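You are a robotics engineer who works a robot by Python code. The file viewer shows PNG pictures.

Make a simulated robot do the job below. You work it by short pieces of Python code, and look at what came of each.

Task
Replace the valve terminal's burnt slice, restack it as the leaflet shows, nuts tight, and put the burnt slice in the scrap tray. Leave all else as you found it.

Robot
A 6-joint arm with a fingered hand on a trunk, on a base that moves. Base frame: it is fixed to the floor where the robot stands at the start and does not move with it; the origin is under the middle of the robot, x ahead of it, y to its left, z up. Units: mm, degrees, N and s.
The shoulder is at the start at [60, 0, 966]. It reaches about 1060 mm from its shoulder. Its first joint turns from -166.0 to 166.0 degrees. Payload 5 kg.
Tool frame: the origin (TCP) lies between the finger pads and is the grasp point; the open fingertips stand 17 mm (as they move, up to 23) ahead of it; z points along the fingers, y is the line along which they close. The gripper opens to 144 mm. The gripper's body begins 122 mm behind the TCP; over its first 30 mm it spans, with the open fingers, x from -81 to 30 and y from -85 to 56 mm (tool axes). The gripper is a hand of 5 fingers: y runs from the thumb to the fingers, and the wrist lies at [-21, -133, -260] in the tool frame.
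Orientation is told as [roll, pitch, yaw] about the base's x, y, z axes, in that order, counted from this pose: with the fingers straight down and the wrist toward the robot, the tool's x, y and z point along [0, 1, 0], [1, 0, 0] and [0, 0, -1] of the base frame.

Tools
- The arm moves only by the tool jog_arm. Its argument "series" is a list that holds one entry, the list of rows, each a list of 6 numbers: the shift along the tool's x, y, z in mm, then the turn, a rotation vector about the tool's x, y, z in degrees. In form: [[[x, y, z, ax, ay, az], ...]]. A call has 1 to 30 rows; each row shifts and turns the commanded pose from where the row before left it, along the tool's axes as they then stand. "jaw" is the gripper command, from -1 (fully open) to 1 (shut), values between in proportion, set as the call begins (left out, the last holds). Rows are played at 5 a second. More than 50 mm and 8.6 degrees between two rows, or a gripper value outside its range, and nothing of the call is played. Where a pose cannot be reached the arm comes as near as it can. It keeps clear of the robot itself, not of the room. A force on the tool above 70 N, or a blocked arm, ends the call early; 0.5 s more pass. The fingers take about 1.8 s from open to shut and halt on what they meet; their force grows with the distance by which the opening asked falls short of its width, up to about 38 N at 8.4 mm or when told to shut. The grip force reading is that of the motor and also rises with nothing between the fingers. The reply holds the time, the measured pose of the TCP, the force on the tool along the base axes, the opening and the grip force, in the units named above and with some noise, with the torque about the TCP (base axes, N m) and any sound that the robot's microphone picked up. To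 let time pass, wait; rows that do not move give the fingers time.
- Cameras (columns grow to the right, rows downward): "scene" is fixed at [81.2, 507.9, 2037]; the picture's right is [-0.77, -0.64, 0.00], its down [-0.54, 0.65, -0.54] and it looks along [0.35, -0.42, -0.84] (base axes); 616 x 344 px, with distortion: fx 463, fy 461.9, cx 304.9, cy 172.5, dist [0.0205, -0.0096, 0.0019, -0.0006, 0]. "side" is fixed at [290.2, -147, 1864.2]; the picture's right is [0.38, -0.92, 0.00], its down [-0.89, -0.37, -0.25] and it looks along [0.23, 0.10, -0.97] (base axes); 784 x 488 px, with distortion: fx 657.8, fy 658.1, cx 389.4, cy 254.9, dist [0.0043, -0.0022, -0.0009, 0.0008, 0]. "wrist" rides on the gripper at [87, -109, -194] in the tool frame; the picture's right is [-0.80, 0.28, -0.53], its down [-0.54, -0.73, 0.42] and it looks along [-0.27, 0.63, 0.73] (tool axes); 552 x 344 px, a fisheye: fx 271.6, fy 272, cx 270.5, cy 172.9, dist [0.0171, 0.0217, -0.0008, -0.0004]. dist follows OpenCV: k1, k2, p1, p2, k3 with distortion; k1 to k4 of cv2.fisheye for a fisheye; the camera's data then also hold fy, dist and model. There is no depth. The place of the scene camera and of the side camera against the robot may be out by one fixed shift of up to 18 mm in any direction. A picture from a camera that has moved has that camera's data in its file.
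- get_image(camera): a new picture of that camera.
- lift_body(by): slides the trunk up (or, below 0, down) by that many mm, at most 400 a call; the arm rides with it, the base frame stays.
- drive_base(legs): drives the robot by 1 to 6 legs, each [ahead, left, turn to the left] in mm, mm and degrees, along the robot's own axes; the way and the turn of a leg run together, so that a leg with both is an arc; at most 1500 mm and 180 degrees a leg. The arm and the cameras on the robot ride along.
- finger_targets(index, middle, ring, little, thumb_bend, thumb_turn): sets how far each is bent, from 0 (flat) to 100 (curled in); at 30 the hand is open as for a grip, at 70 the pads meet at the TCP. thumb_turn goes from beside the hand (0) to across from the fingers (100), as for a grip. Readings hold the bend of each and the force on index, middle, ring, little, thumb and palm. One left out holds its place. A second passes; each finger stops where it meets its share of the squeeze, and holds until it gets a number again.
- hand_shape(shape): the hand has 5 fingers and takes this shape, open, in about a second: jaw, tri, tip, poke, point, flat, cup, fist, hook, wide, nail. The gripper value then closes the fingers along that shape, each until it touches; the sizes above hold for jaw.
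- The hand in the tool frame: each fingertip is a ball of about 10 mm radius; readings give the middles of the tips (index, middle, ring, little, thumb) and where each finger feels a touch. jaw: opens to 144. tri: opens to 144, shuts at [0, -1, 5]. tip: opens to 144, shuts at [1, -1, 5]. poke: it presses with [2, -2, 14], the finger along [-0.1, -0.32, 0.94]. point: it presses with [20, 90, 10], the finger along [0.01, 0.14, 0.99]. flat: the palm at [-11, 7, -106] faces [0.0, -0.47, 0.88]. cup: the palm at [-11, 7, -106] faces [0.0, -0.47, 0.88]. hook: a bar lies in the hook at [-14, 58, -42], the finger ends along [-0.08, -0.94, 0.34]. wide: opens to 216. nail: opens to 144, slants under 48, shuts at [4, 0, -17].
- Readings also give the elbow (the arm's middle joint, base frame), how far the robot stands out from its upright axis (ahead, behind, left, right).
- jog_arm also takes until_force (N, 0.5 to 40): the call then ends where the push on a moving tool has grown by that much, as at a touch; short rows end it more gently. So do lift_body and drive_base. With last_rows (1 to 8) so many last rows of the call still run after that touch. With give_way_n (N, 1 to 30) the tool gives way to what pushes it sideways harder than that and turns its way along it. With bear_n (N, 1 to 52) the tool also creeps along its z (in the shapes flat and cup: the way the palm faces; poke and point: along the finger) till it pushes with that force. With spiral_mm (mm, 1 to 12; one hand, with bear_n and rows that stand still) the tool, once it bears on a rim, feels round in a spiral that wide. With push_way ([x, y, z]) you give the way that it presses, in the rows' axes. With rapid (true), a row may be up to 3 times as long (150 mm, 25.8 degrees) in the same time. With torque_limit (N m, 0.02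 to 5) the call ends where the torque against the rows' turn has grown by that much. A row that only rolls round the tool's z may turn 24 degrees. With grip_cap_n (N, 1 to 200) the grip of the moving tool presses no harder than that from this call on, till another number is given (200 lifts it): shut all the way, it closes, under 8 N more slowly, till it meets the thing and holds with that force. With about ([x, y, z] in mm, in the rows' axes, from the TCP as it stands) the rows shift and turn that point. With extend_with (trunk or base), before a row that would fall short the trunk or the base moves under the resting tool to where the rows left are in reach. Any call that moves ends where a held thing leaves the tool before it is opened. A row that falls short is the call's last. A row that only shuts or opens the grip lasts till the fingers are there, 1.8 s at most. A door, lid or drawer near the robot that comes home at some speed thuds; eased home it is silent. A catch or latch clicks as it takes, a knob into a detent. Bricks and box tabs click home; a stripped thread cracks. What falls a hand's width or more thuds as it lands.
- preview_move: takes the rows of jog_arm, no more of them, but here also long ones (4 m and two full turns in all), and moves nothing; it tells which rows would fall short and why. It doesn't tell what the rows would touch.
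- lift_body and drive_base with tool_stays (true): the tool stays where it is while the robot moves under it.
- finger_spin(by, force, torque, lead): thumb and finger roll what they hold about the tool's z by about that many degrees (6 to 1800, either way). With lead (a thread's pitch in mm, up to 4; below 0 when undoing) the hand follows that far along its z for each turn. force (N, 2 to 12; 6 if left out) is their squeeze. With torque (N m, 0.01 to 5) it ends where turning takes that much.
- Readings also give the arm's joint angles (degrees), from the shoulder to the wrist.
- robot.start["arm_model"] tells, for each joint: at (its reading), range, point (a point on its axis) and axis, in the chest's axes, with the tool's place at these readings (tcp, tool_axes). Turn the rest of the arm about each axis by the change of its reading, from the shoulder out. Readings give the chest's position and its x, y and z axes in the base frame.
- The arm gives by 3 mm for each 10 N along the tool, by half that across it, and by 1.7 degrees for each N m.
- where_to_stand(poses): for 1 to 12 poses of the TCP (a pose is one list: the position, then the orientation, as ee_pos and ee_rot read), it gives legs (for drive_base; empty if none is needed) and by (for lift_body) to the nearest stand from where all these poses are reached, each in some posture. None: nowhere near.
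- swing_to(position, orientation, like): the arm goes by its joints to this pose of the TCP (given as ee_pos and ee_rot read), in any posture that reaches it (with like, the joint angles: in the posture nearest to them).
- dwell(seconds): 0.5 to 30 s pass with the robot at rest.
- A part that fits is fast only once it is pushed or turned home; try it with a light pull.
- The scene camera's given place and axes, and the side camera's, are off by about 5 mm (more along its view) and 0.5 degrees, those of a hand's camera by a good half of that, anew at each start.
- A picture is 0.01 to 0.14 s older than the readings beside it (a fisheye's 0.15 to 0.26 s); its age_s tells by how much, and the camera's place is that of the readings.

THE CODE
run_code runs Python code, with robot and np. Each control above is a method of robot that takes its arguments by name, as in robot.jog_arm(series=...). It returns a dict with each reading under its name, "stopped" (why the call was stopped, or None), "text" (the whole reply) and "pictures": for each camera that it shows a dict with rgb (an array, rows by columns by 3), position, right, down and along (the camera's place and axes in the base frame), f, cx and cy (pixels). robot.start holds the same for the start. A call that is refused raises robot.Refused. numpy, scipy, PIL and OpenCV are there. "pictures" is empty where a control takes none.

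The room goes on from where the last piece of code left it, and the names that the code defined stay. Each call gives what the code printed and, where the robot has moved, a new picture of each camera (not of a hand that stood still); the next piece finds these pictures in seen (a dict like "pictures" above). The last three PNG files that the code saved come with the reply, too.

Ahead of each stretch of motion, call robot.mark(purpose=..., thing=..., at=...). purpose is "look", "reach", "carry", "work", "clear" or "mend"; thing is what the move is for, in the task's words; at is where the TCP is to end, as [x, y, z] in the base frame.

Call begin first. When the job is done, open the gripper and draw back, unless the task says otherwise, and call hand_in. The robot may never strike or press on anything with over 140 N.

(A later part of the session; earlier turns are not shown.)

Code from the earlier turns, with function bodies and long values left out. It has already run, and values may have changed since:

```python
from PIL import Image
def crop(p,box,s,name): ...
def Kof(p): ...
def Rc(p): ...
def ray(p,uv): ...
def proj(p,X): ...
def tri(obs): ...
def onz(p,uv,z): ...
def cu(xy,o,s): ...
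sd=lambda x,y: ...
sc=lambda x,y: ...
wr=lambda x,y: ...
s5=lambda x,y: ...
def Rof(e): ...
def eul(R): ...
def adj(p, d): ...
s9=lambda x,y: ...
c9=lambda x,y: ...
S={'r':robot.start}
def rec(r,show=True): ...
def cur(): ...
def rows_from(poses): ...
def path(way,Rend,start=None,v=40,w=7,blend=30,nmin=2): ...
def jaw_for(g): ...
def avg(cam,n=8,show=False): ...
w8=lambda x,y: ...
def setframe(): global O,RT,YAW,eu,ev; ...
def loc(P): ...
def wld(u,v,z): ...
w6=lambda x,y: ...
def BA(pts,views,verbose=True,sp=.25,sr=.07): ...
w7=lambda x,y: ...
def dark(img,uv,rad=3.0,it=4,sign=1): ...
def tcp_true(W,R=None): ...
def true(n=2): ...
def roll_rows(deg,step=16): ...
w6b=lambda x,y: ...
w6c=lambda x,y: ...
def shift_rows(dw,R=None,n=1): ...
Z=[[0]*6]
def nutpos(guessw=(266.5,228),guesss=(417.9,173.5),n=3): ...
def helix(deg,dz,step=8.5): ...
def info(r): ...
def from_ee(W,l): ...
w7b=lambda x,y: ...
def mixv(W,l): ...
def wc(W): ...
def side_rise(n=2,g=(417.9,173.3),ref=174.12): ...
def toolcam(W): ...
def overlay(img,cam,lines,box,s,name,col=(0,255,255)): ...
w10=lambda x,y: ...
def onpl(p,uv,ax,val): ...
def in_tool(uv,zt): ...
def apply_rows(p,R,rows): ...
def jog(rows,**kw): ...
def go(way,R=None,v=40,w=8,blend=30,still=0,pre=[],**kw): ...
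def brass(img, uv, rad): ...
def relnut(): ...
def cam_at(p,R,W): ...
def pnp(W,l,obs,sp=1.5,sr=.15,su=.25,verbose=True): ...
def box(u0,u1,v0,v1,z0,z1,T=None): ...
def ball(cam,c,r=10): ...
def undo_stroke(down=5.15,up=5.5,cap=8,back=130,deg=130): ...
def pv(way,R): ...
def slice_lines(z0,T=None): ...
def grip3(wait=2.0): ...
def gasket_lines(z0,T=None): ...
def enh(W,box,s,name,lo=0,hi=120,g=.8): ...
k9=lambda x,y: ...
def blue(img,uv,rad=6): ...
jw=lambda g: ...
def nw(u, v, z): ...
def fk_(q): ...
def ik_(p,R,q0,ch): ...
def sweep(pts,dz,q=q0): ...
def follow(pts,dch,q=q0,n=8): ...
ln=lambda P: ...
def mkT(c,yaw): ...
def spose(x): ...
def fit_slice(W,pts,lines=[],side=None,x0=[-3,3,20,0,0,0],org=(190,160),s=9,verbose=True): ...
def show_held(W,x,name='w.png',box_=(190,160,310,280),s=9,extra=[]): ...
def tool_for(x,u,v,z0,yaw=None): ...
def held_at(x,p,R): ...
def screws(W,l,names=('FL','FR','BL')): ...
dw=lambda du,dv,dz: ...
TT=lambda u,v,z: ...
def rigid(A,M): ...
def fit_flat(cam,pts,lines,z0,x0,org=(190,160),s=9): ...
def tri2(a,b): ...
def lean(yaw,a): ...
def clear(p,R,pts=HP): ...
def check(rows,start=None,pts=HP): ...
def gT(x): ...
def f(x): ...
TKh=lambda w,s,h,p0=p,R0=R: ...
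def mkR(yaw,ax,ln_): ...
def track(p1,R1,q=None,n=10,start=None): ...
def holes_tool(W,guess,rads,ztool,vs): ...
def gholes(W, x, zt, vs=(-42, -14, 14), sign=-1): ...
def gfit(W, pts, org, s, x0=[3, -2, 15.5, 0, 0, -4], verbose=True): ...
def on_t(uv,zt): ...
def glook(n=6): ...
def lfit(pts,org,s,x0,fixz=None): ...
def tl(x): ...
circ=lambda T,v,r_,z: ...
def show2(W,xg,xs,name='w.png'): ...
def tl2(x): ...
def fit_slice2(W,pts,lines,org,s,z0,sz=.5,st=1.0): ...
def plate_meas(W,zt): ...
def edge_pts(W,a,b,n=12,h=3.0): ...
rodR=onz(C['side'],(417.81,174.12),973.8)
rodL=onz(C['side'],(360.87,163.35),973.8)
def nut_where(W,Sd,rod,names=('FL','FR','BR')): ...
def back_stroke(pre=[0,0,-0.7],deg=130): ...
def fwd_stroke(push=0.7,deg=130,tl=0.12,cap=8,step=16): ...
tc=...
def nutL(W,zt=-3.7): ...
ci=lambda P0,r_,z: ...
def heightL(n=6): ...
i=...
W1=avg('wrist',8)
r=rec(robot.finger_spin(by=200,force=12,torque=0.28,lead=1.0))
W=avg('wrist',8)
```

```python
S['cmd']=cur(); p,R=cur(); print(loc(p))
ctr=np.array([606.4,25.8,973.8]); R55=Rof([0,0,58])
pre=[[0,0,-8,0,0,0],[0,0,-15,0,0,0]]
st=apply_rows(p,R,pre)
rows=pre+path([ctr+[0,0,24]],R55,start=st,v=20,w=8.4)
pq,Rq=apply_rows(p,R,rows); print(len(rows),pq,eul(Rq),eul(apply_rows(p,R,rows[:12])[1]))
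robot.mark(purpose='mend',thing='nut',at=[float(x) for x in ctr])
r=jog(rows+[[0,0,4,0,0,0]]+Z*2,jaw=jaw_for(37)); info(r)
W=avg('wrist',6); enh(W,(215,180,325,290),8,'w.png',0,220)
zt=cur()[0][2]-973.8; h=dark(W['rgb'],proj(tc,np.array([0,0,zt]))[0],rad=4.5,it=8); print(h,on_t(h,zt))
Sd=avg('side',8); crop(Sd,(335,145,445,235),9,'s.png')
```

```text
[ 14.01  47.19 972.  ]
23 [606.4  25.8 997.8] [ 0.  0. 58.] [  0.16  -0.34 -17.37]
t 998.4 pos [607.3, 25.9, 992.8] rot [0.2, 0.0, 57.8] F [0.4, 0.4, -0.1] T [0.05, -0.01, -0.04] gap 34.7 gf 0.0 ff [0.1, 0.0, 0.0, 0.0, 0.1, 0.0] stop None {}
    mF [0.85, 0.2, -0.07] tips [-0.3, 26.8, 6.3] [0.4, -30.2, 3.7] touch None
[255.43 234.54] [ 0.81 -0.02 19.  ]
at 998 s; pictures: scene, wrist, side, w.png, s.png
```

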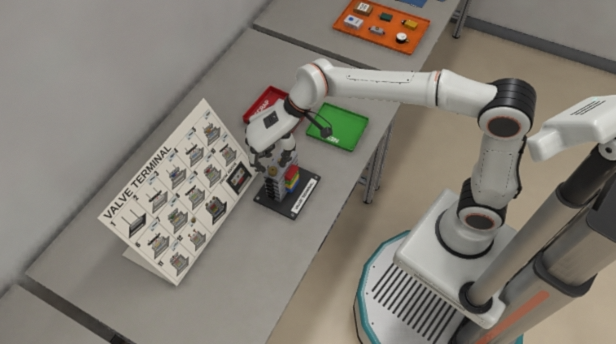

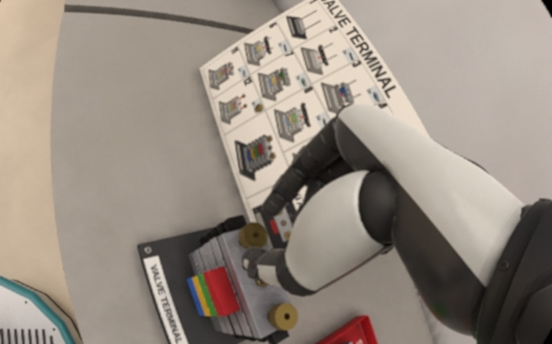

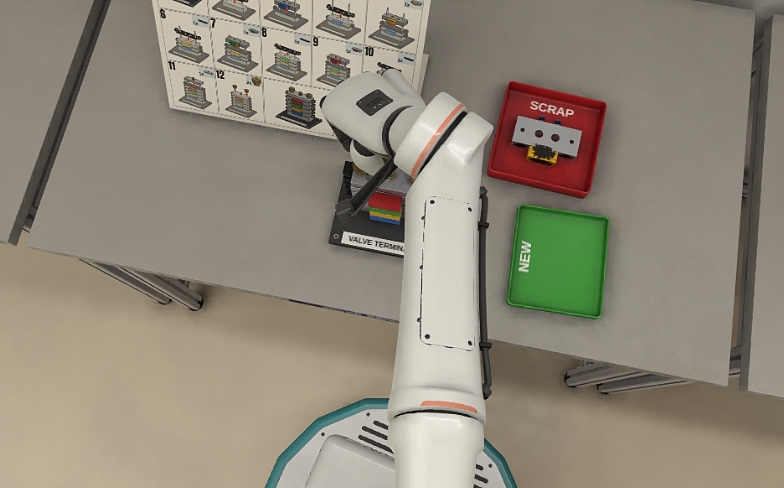

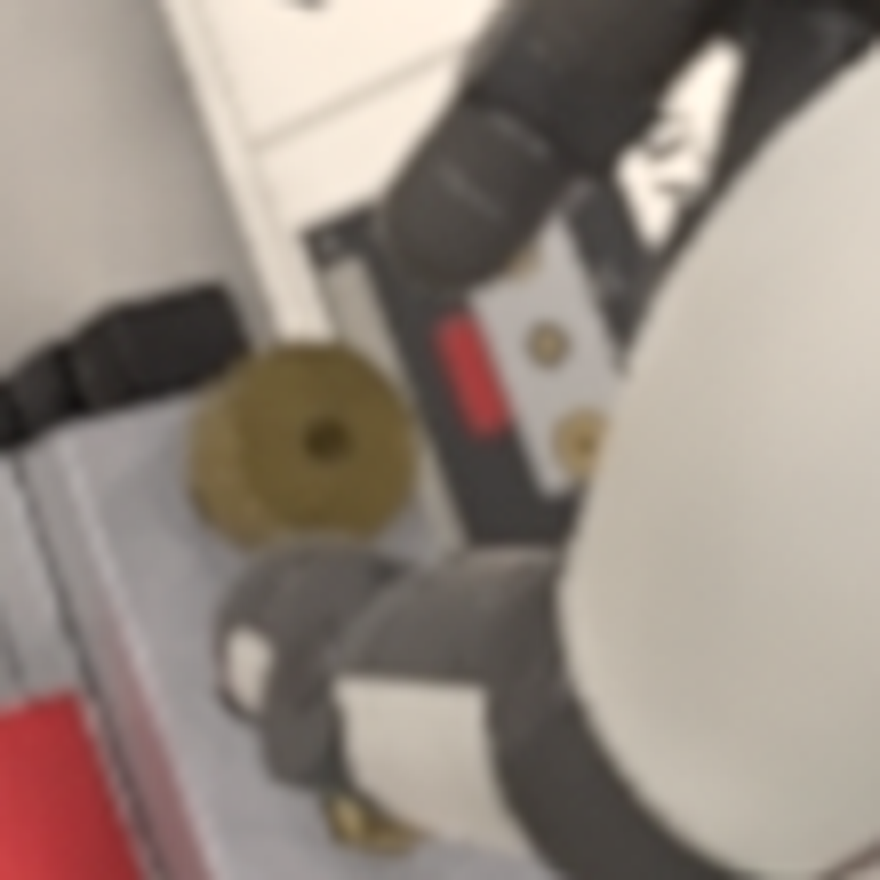

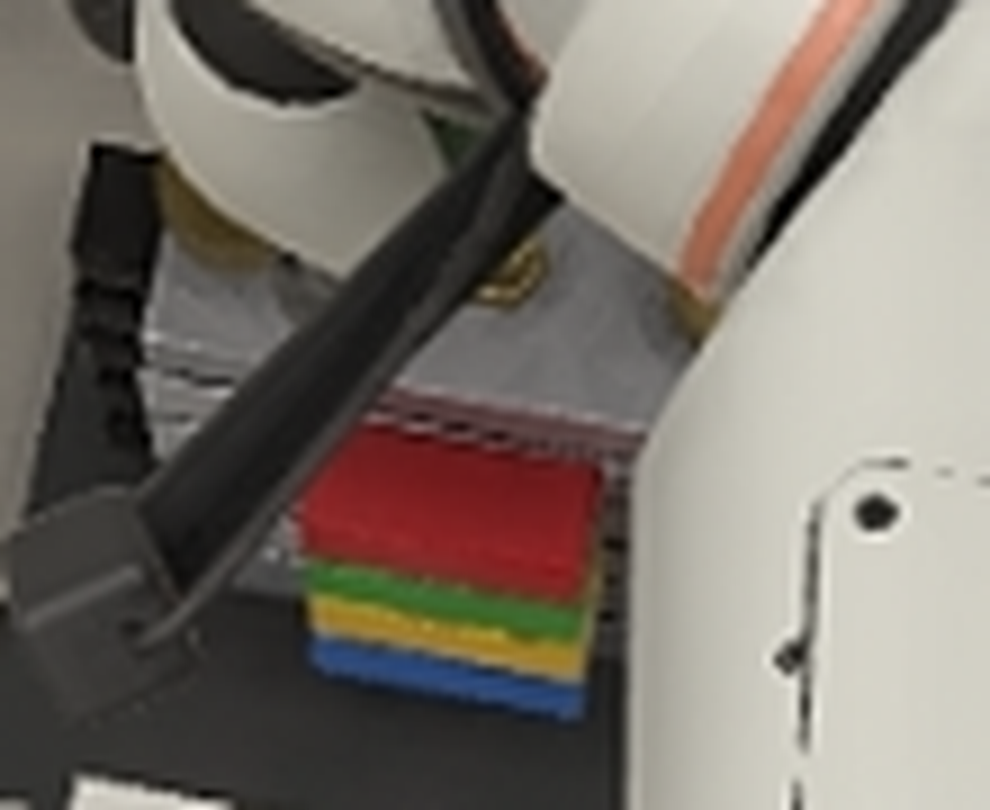

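```python
r=jog([[0.3,0,5,0,0,0],[0.2,0,9,0,0,0],[0,0,6.3,0,0,0]])
robot.mark(purpose='work',thing='nut',at=[float(x) for x in ctr])
if np.linalg.norm(r['force'])<4:
    r=jog(Z*2+[[0,0,0,0,0,5]]*9+Z*2,jaw=1,grip_cap_n=18,torque_limit=0.26); info(r)
W=avg('wrist',3); enh(W,(215,180,325,290),8,'w.png',0,220)
```

```text
t 999.5 pos [604.9, 25.3, 975.0] rot [0.2, 0.0, 57.8] F [-0.2, -0.2, 0.5] T [-0.02, -0.03, 0.03] gap 34.7 gf 0.0 ff [0.0, 0.1, 0.1, 0.0, 0.1, 0.0] stop None {}
t 1002.9 pos [606.2, 26.4, 974.7] rot [0.7, -0.1, 29.8] F [1.5, 0.3, -0.3] T [0.02, 0.02, 0.25] gap 18.6 gf 17.4 ff [20.0, 0.1, 0.1, 0.0, 19.3, 0.0] stop stopped in row 9: the torque grew by the amount asked; the commanded pose is now the measured one {}
    mF None tips [1.9, 17.7, 5.7] [-4.5, -21.5, 4.0] touch [[-0.3, 11.9, 6.8], None, None, None, [-1.3, -12.7, 4.6]]
at 1003 s; pictures: scene, wrist, side, w.png
```

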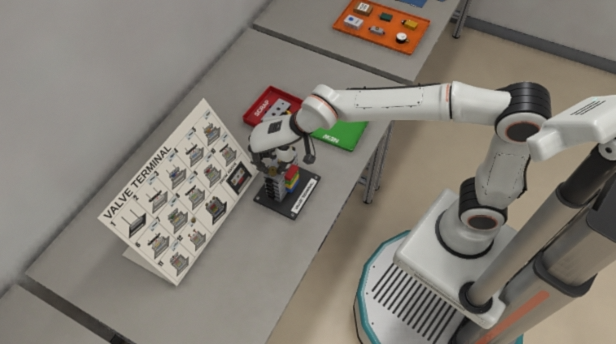

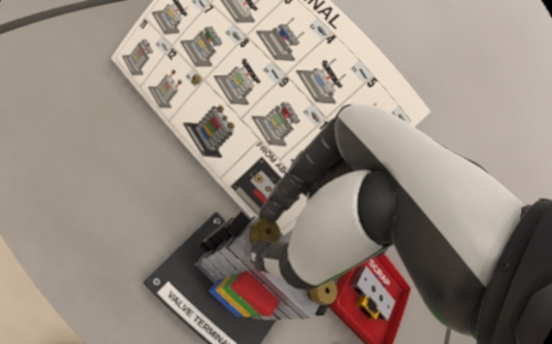

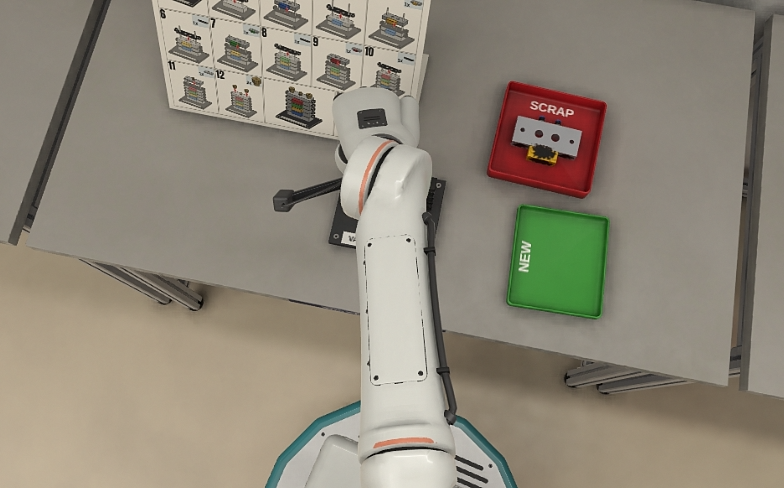

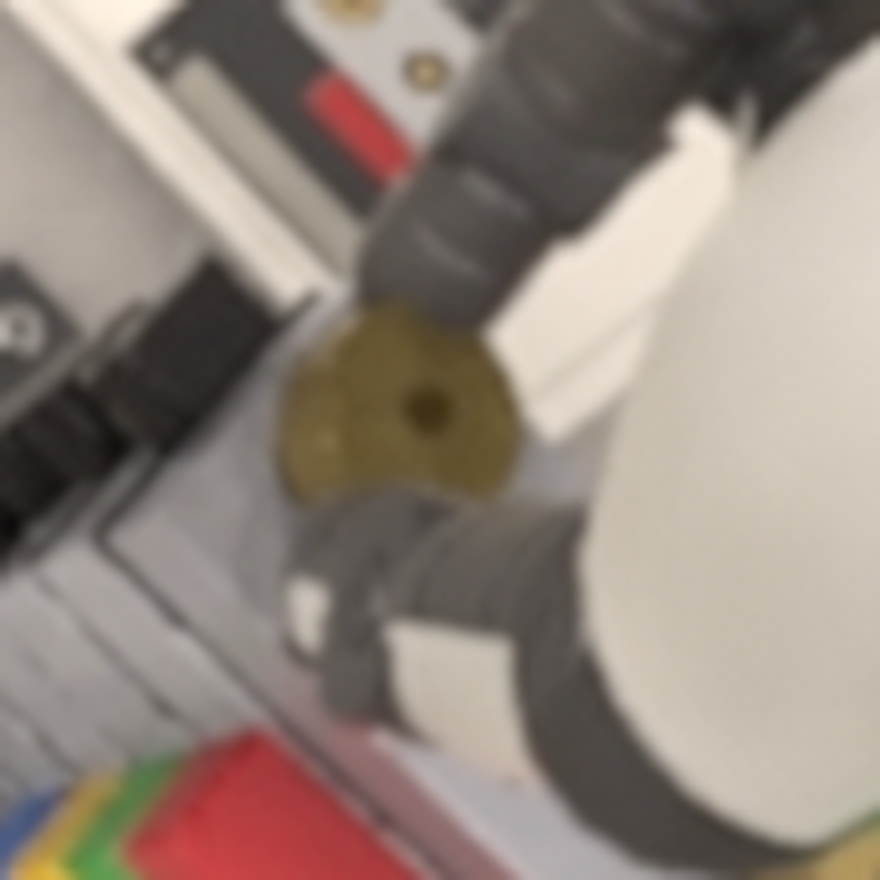

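```python
r=jog([[0,0,0,0,0,3]]*5+Z*2,torque_limit=0.09); info(r)
W=avg('wrist',3); enh(W,(215,180,325,290),8,'w.png',0,220)
```

```text
t 1004.3 pos [606.7, 26.1, 974.6] rot [0.7, -0.3, 14.9] F [1.8, -2.5, -0.2] T [0.04, -0.03, 0.37] gap 18.5 gf 17.9 ff [20.7, 0.1, 0.0, 0.1, 20.7, 0.1] stop None {}
    mF [0.94, -2.04, 0.41] tips [1.9, 17.7, 5.7] [-1.7, -20.7, 3.9] touch [[-0.3, 11.1, 6.0], None, None, None, [-0.7, -13.3, 4.4]]
at 1004 s; pictures: scene, wrist, side, w.png
```

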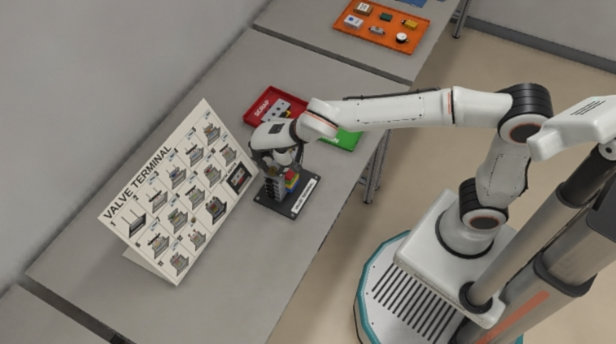

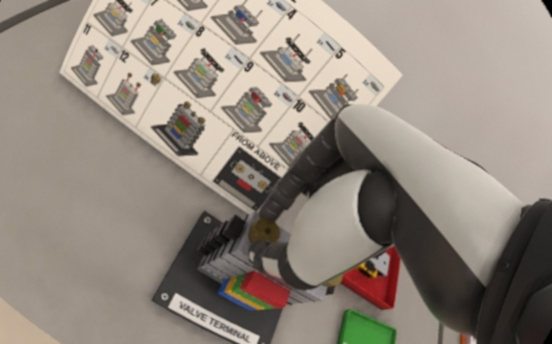

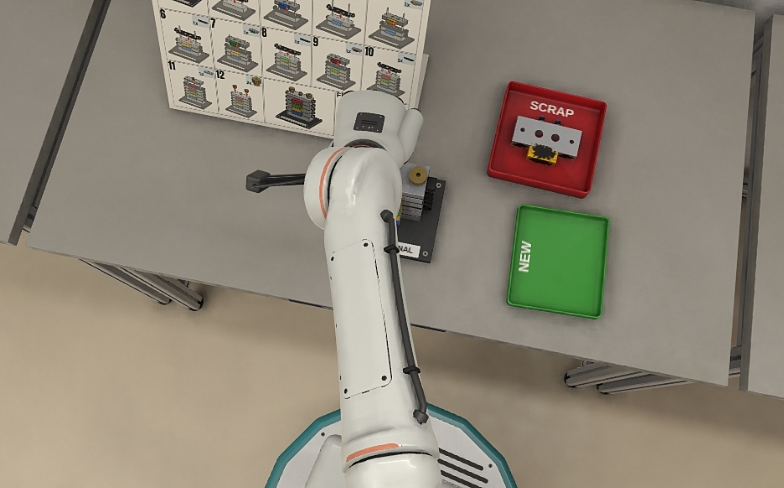

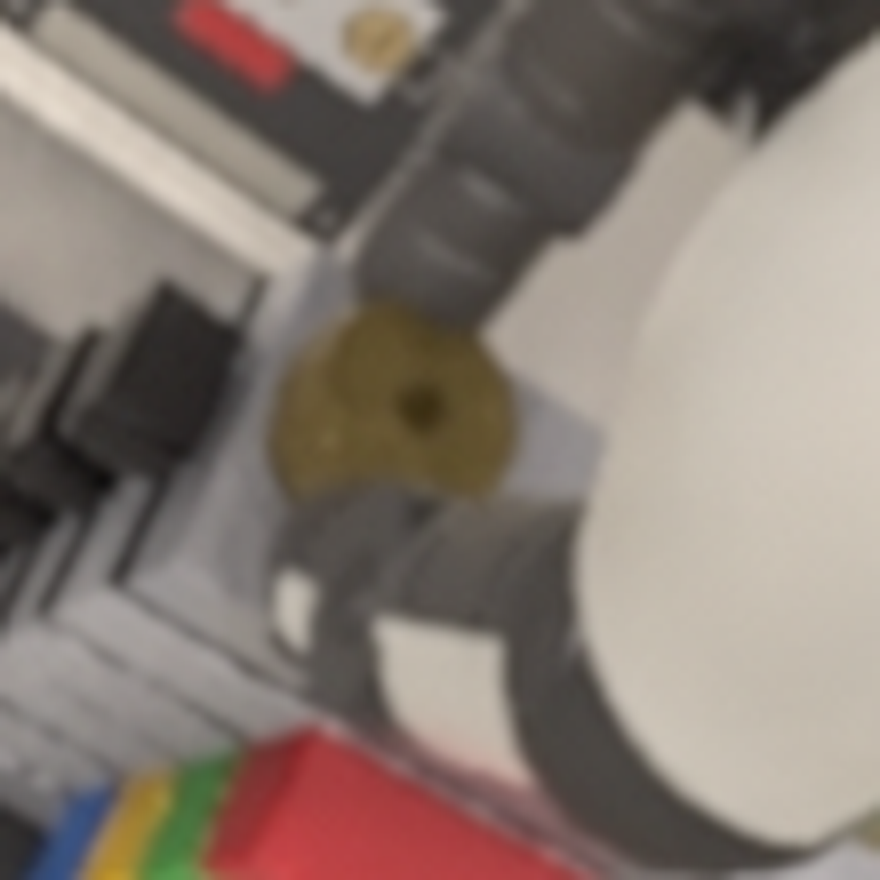

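```python
S['cmd']=cur(); p,R=cur()
cR_=np.array([622.4,-57.0,973.6]); R50=Rof([0,0,50])
pre=Z+[[0,0,-6,0,0,0]]
st=apply_rows(p,R,pre)
rows=pre+path([p+[0,0,30],cR_+[0,0,30],cR_+[0,0,19]],R50,start=st,v=16,w=7,blend=[10,10])
robot.mark(purpose='reach',thing='nut',at=[float(x) for x in cR_])
r=jog(rows+Z*2,jaw=jaw_for(38)); info(r)
W=avg('wrist',6); enh(W,(215,180,325,290),8,'w.png',0,220)
zt=S['cmd'][0][2]-973.8; h=dark(W['rgb'],proj(tc,np.array([0,0,zt]))[0],rad=4.5,it=8); nn=on_t(h,zt); print(h,nn)
```

```text
t 1008.3 pos [621.3, -56.3, 992.8] rot [0.2, 0.3, 49.4] F [-0.3, -0.4, 0.2] T [0.03, -0.01, 0.02] gap 39.0 gf 0.0 ff [0.0, 0.0, 0.1, 0.1, 0.0, 0.1] stop None {}
    mF [-0.29, -0.01, -0.15] tips [0.1, 29.6, 6.2] [0.5, -29.3, 4.3] touch None
[258.75 233.61] [-1.99  2.54 18.8 ]
at 1008 s; pictures: scene, wrist, side, w.png
```

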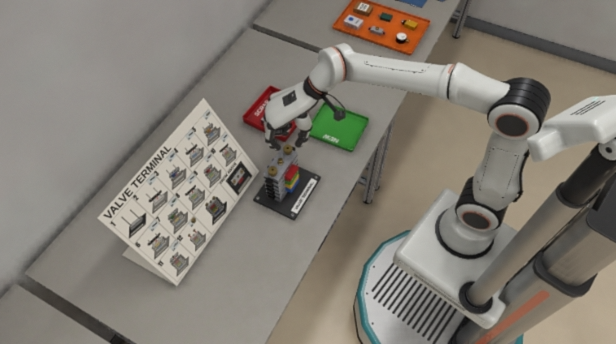

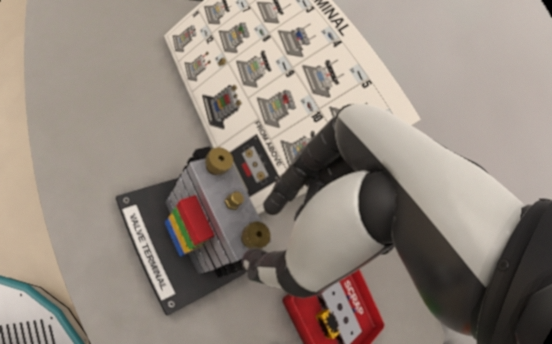

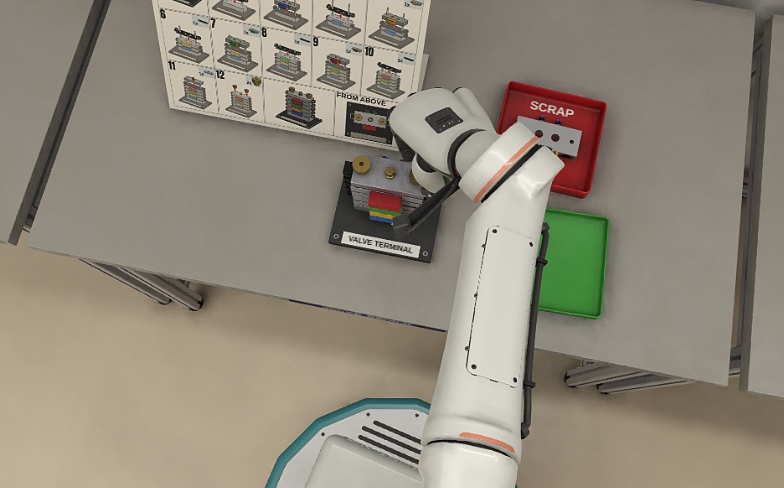

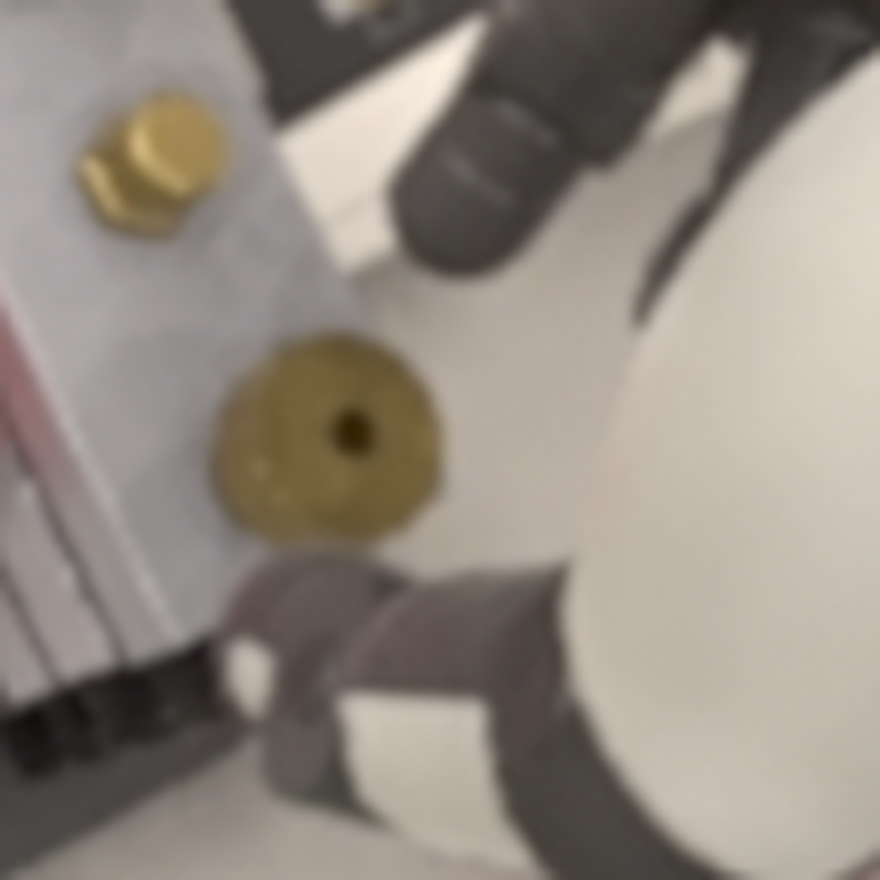

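```python
l=dict(ee_pos=W['ee'][:3],ee_rot=W['ee'][3:]) if 'ee' in W else S['r']
c=cam_at(np.array(l['ee_pos']),Rof(l['ee_rot']),W)
ob=screws(W,l,('FL','FR'))+[(rodR,h),(rodL,dark(W['rgb'],proj(c,rodL)[0],rad=4,it=8))]
pp,RR=pnp(W,l,ob); nn=RR.T@(rodR-pp); print(nn,loc(pp))
dx,dy,dz=nn[0]-0.3,nn[1]-0.2,nn[2]+0.3
if abs(dx)<4 and abs(dy)<4 and 14<dz<23:
    r=jog([[dx*.6,dy*.6,dz*.2,0,0,0],[dx*.4,dy*.4,dz*.45,0,0,0],[0,0,dz*.35,0,0,0]])
    robot.mark(purpose='work',thing='nut',at=[float(x) for x in cur()[0]])
    if np.linalg.norm(r['force'])<4:
        r=jog(Z*2+[[0,0,0,0,0,5]]*13+Z*2,jaw=1,grip_cap_n=18,torque_limit=0.33); info(r)
W=avg('wrist',3); enh(W,(215,180,325,290),8,'w.png',0,220)
```

```text
pnp corr [-0.84 -1.31 -1.73  0.14 -0.06 -0.04] res [-0.05 -0.1   0.14 -0.12 -0.12  0.24  0.04 -0.04]
[-1.32  1.44 17.26] [ -1.91 -41.83 991.07]
t 1009.3 pos [622.4, -57.4, 975.0] rot [0.3, 0.2, 49.3] F [0.2, -0.8, 0.5] T [0.06, -0.03, -0.02] gap 39.0 gf 0.1 ff [0.1, 0.1, 0.1, 0.0, 0.1, 0.1] stop None {}
t 1013.4 pos [623.8, -56.4, 973.9] rot [0.2, 0.1, 13.0] F [1.3, -0.3, 0.3] T [0.01, -0.02, 0.34] gap 16.4 gf 18.1 ff [22.2, 0.0, 0.0, 0.0, 21.4, 0.0] stop stopped in row 10: the torque grew by the amount asked; the commanded pose is now the measured one {}
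    mF None tips [1.0, 17.0, 6.1] [-2.8, -21.5, 3.4] touch [[-1.0, 12.4, 5.3], None, None, None, [-1.3, -13.3, 3.4]]
at 1013 s; pictures: scene, wrist, side, w.png
```

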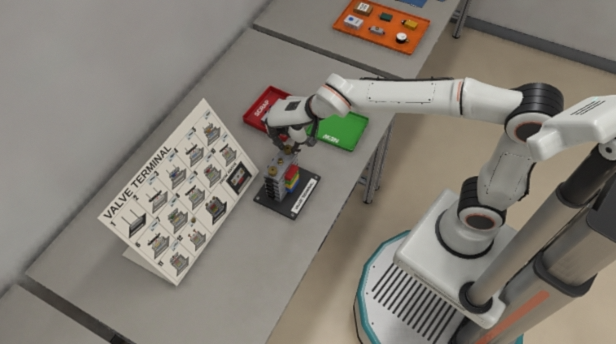

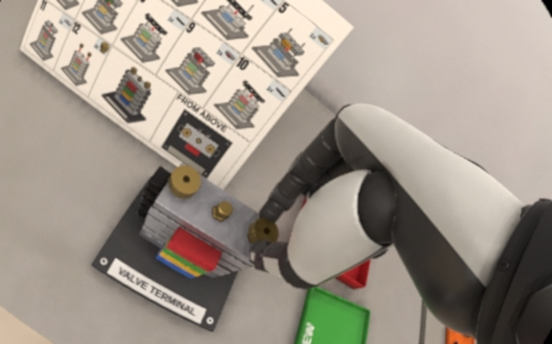

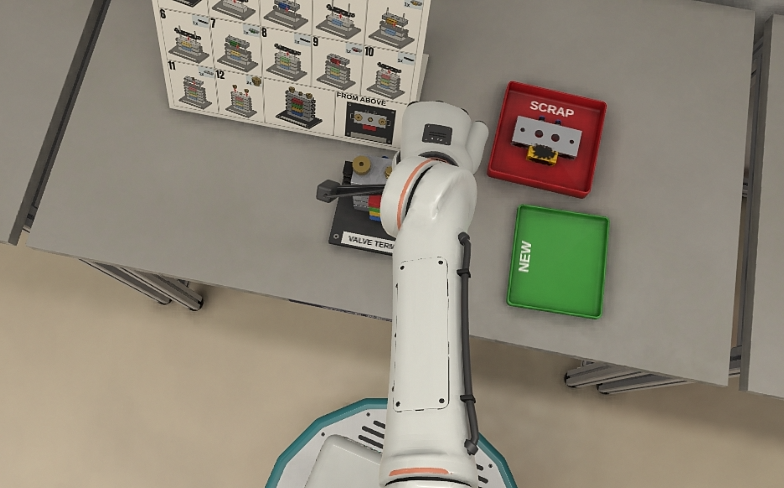

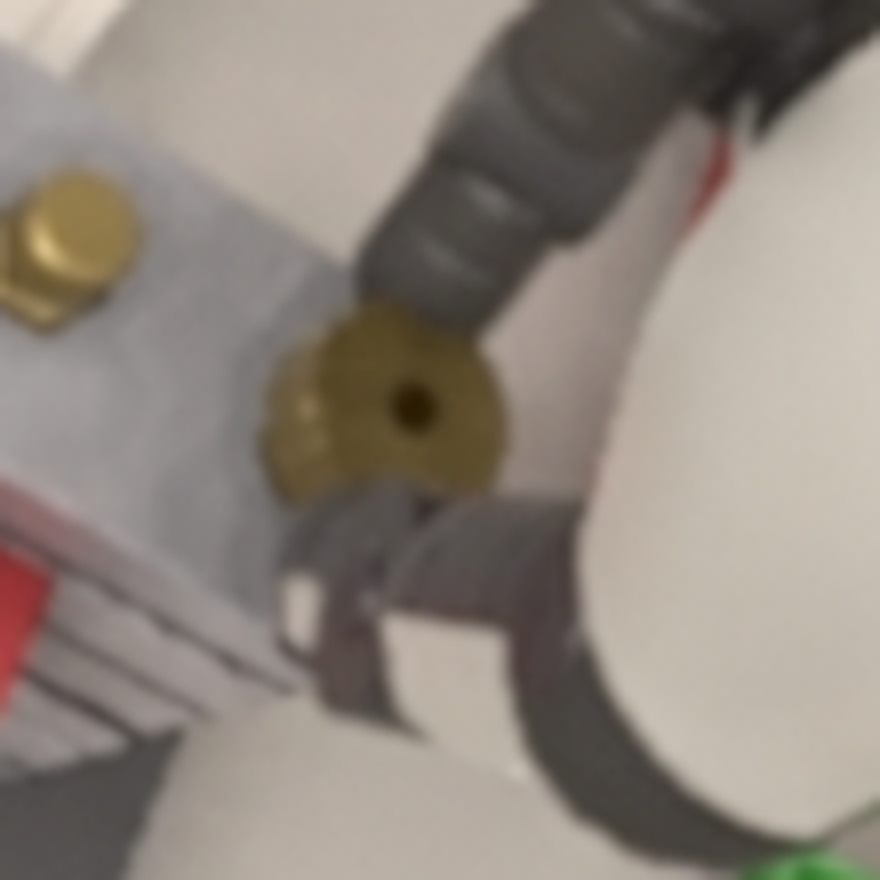

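```python
S['cmd']=cur(); p,R=cur()
pre=Z*2+[[0,0,-8,0,0,0]]
st=apply_rows(p,R,pre); end=wld(-120,-190,1085)
rows=pre+path([p+[0,0,55],end],R,start=st,v=30,w=7,blend=[25])
t_=robot.preview_move(series=[rows])['text']; print(t_[:60])
if t_.startswith('every'):
    robot.mark(purpose='clear',thing='valve terminal',at=[float(x) for x in end])
    r=jog(rows+Z*2,jaw=-1); info(r)
Sd=avg('side',12); Sc=avg('scene',8); W=avg('wrist',6)
s0=robot.start['pictures']['side']; c0=robot.start['pictures']['scene']
for g_ in ((360.9,163.4),(417.8,174.2)): print(dark(Sd['rgb'],g_),dark(s0['rgb'],g_))
im=Image.new('RGB',(1540,630)); 
im.paste(Image.fromarray(s0['rgb']).crop((335,145,445,235)).resize((770,630),Image.LANCZOS),(0,0)); im.paste(Image.fromarray(Sd['rgb']).crop((335,145,445,235)).resize((770,630),Image.LANCZOS),(770,0)); im.save('cmp.png')
im=Image.new('RGB',(1232,344+383)); im.paste(Image.fromarray(c0['rgb']),(0,0)); im.paste(Image.fromarray(Sc['rgb']),(616,0)); im.paste(Image.fromarray(s0['rgb']).resize((616,383)),(0,344)); im.paste(Image.fromarray(Sd['rgb']).resize((616,383)),(616,344)); im.save('all.png')
crop(W,(0,0,552,344),2.5,'w.png')
```

```text
every row is in reach
fingertips at the last pose, as now be
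t 1022.4 pos [532.0, -225.1, 1085.8] rot [0.0, 0.1, 12.3] F [-0.6, -0.5, 0.1] T [0.02, 0.0, -0.01] gap 137.7 gf 0.2 ff [0.0, 0.1, 0.0, 0.0, 0.1, 0.1] stop None {}
    mF [-0.02, -0.22, 0.09] tips [0.3, 81.0, 4.7] [-0.3, -82.9, 2.5] touch None
[360.9  163.39] [360.88 163.35]
[417.84 174.21] [417.8  174.12]
at 1025 s; pictures: scene, wrist, side, cmp.png, all.png, w.png
```

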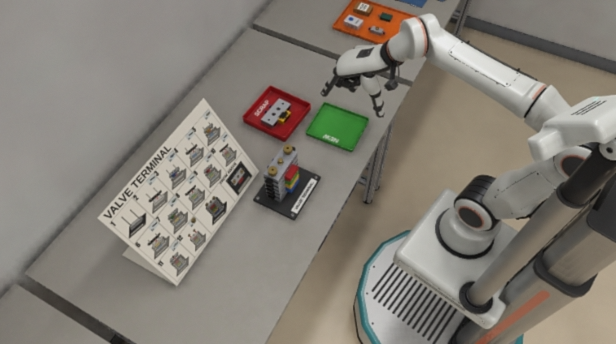

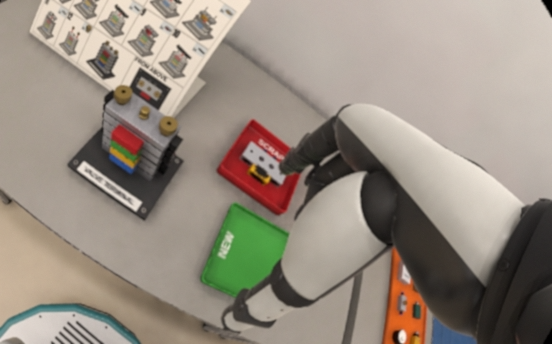

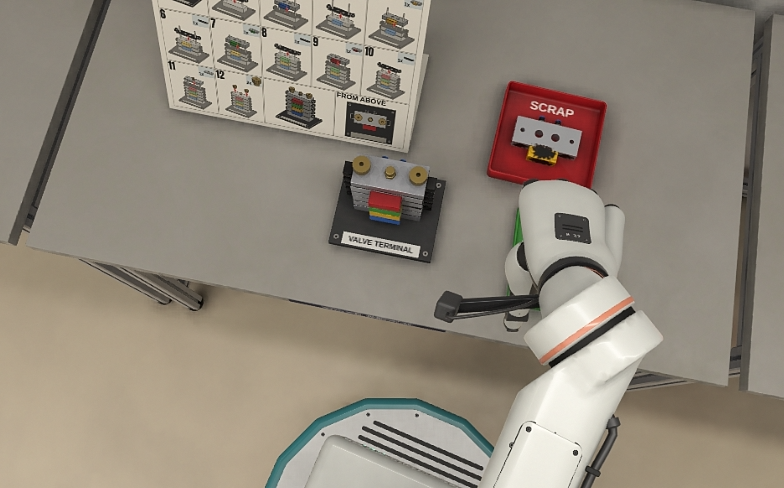

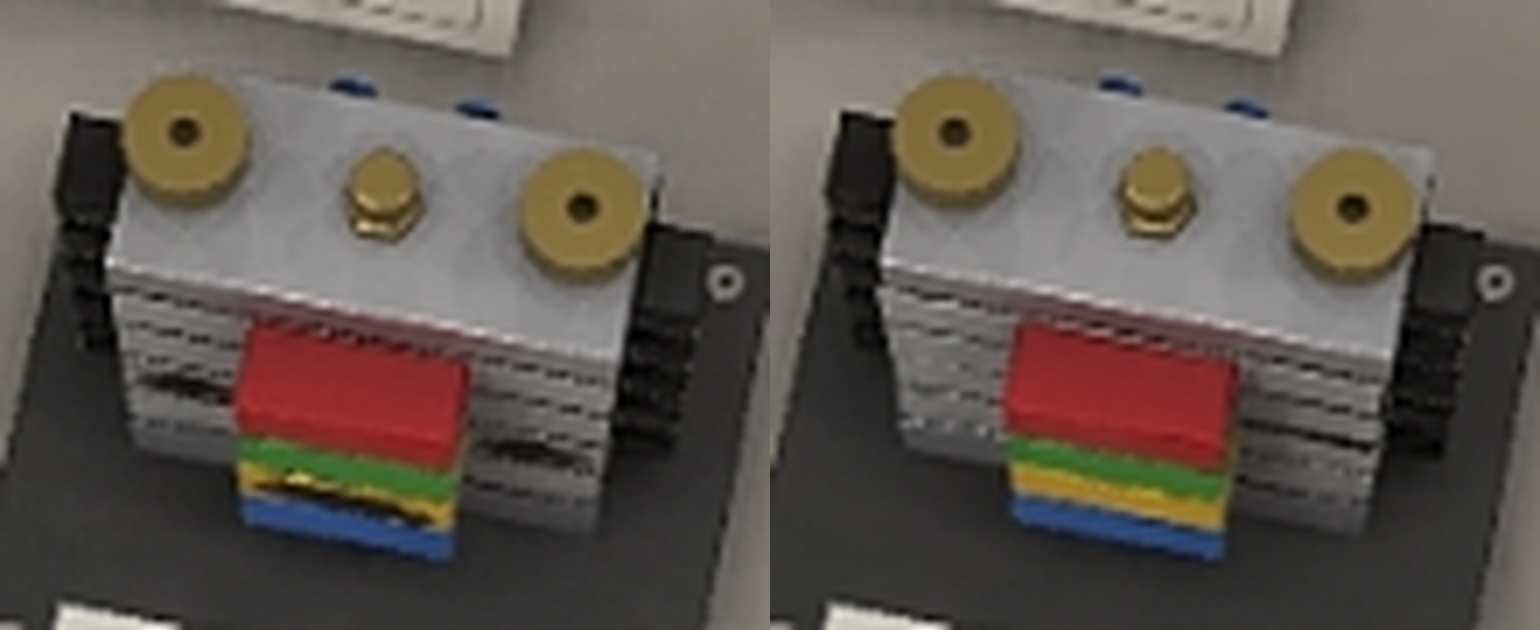

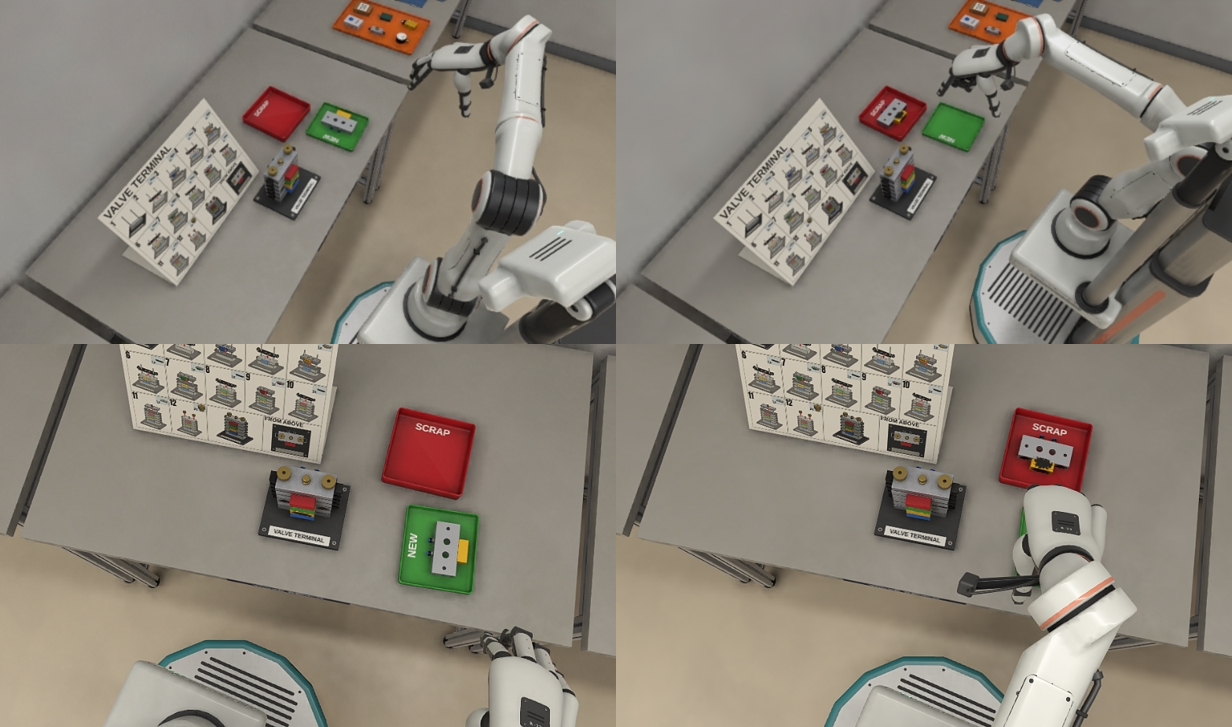

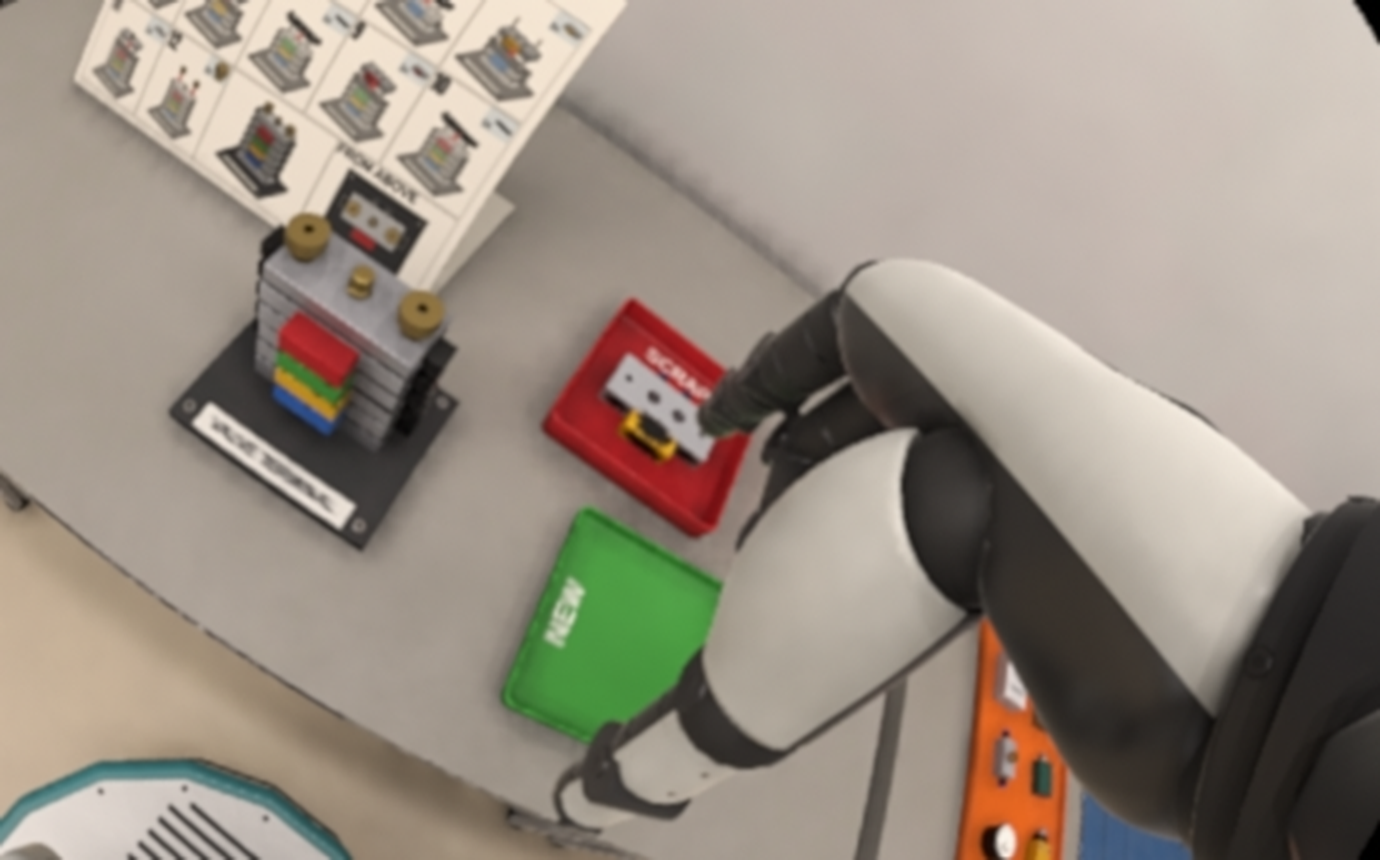

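Request:
hand_in()

```text
Handed in.
```

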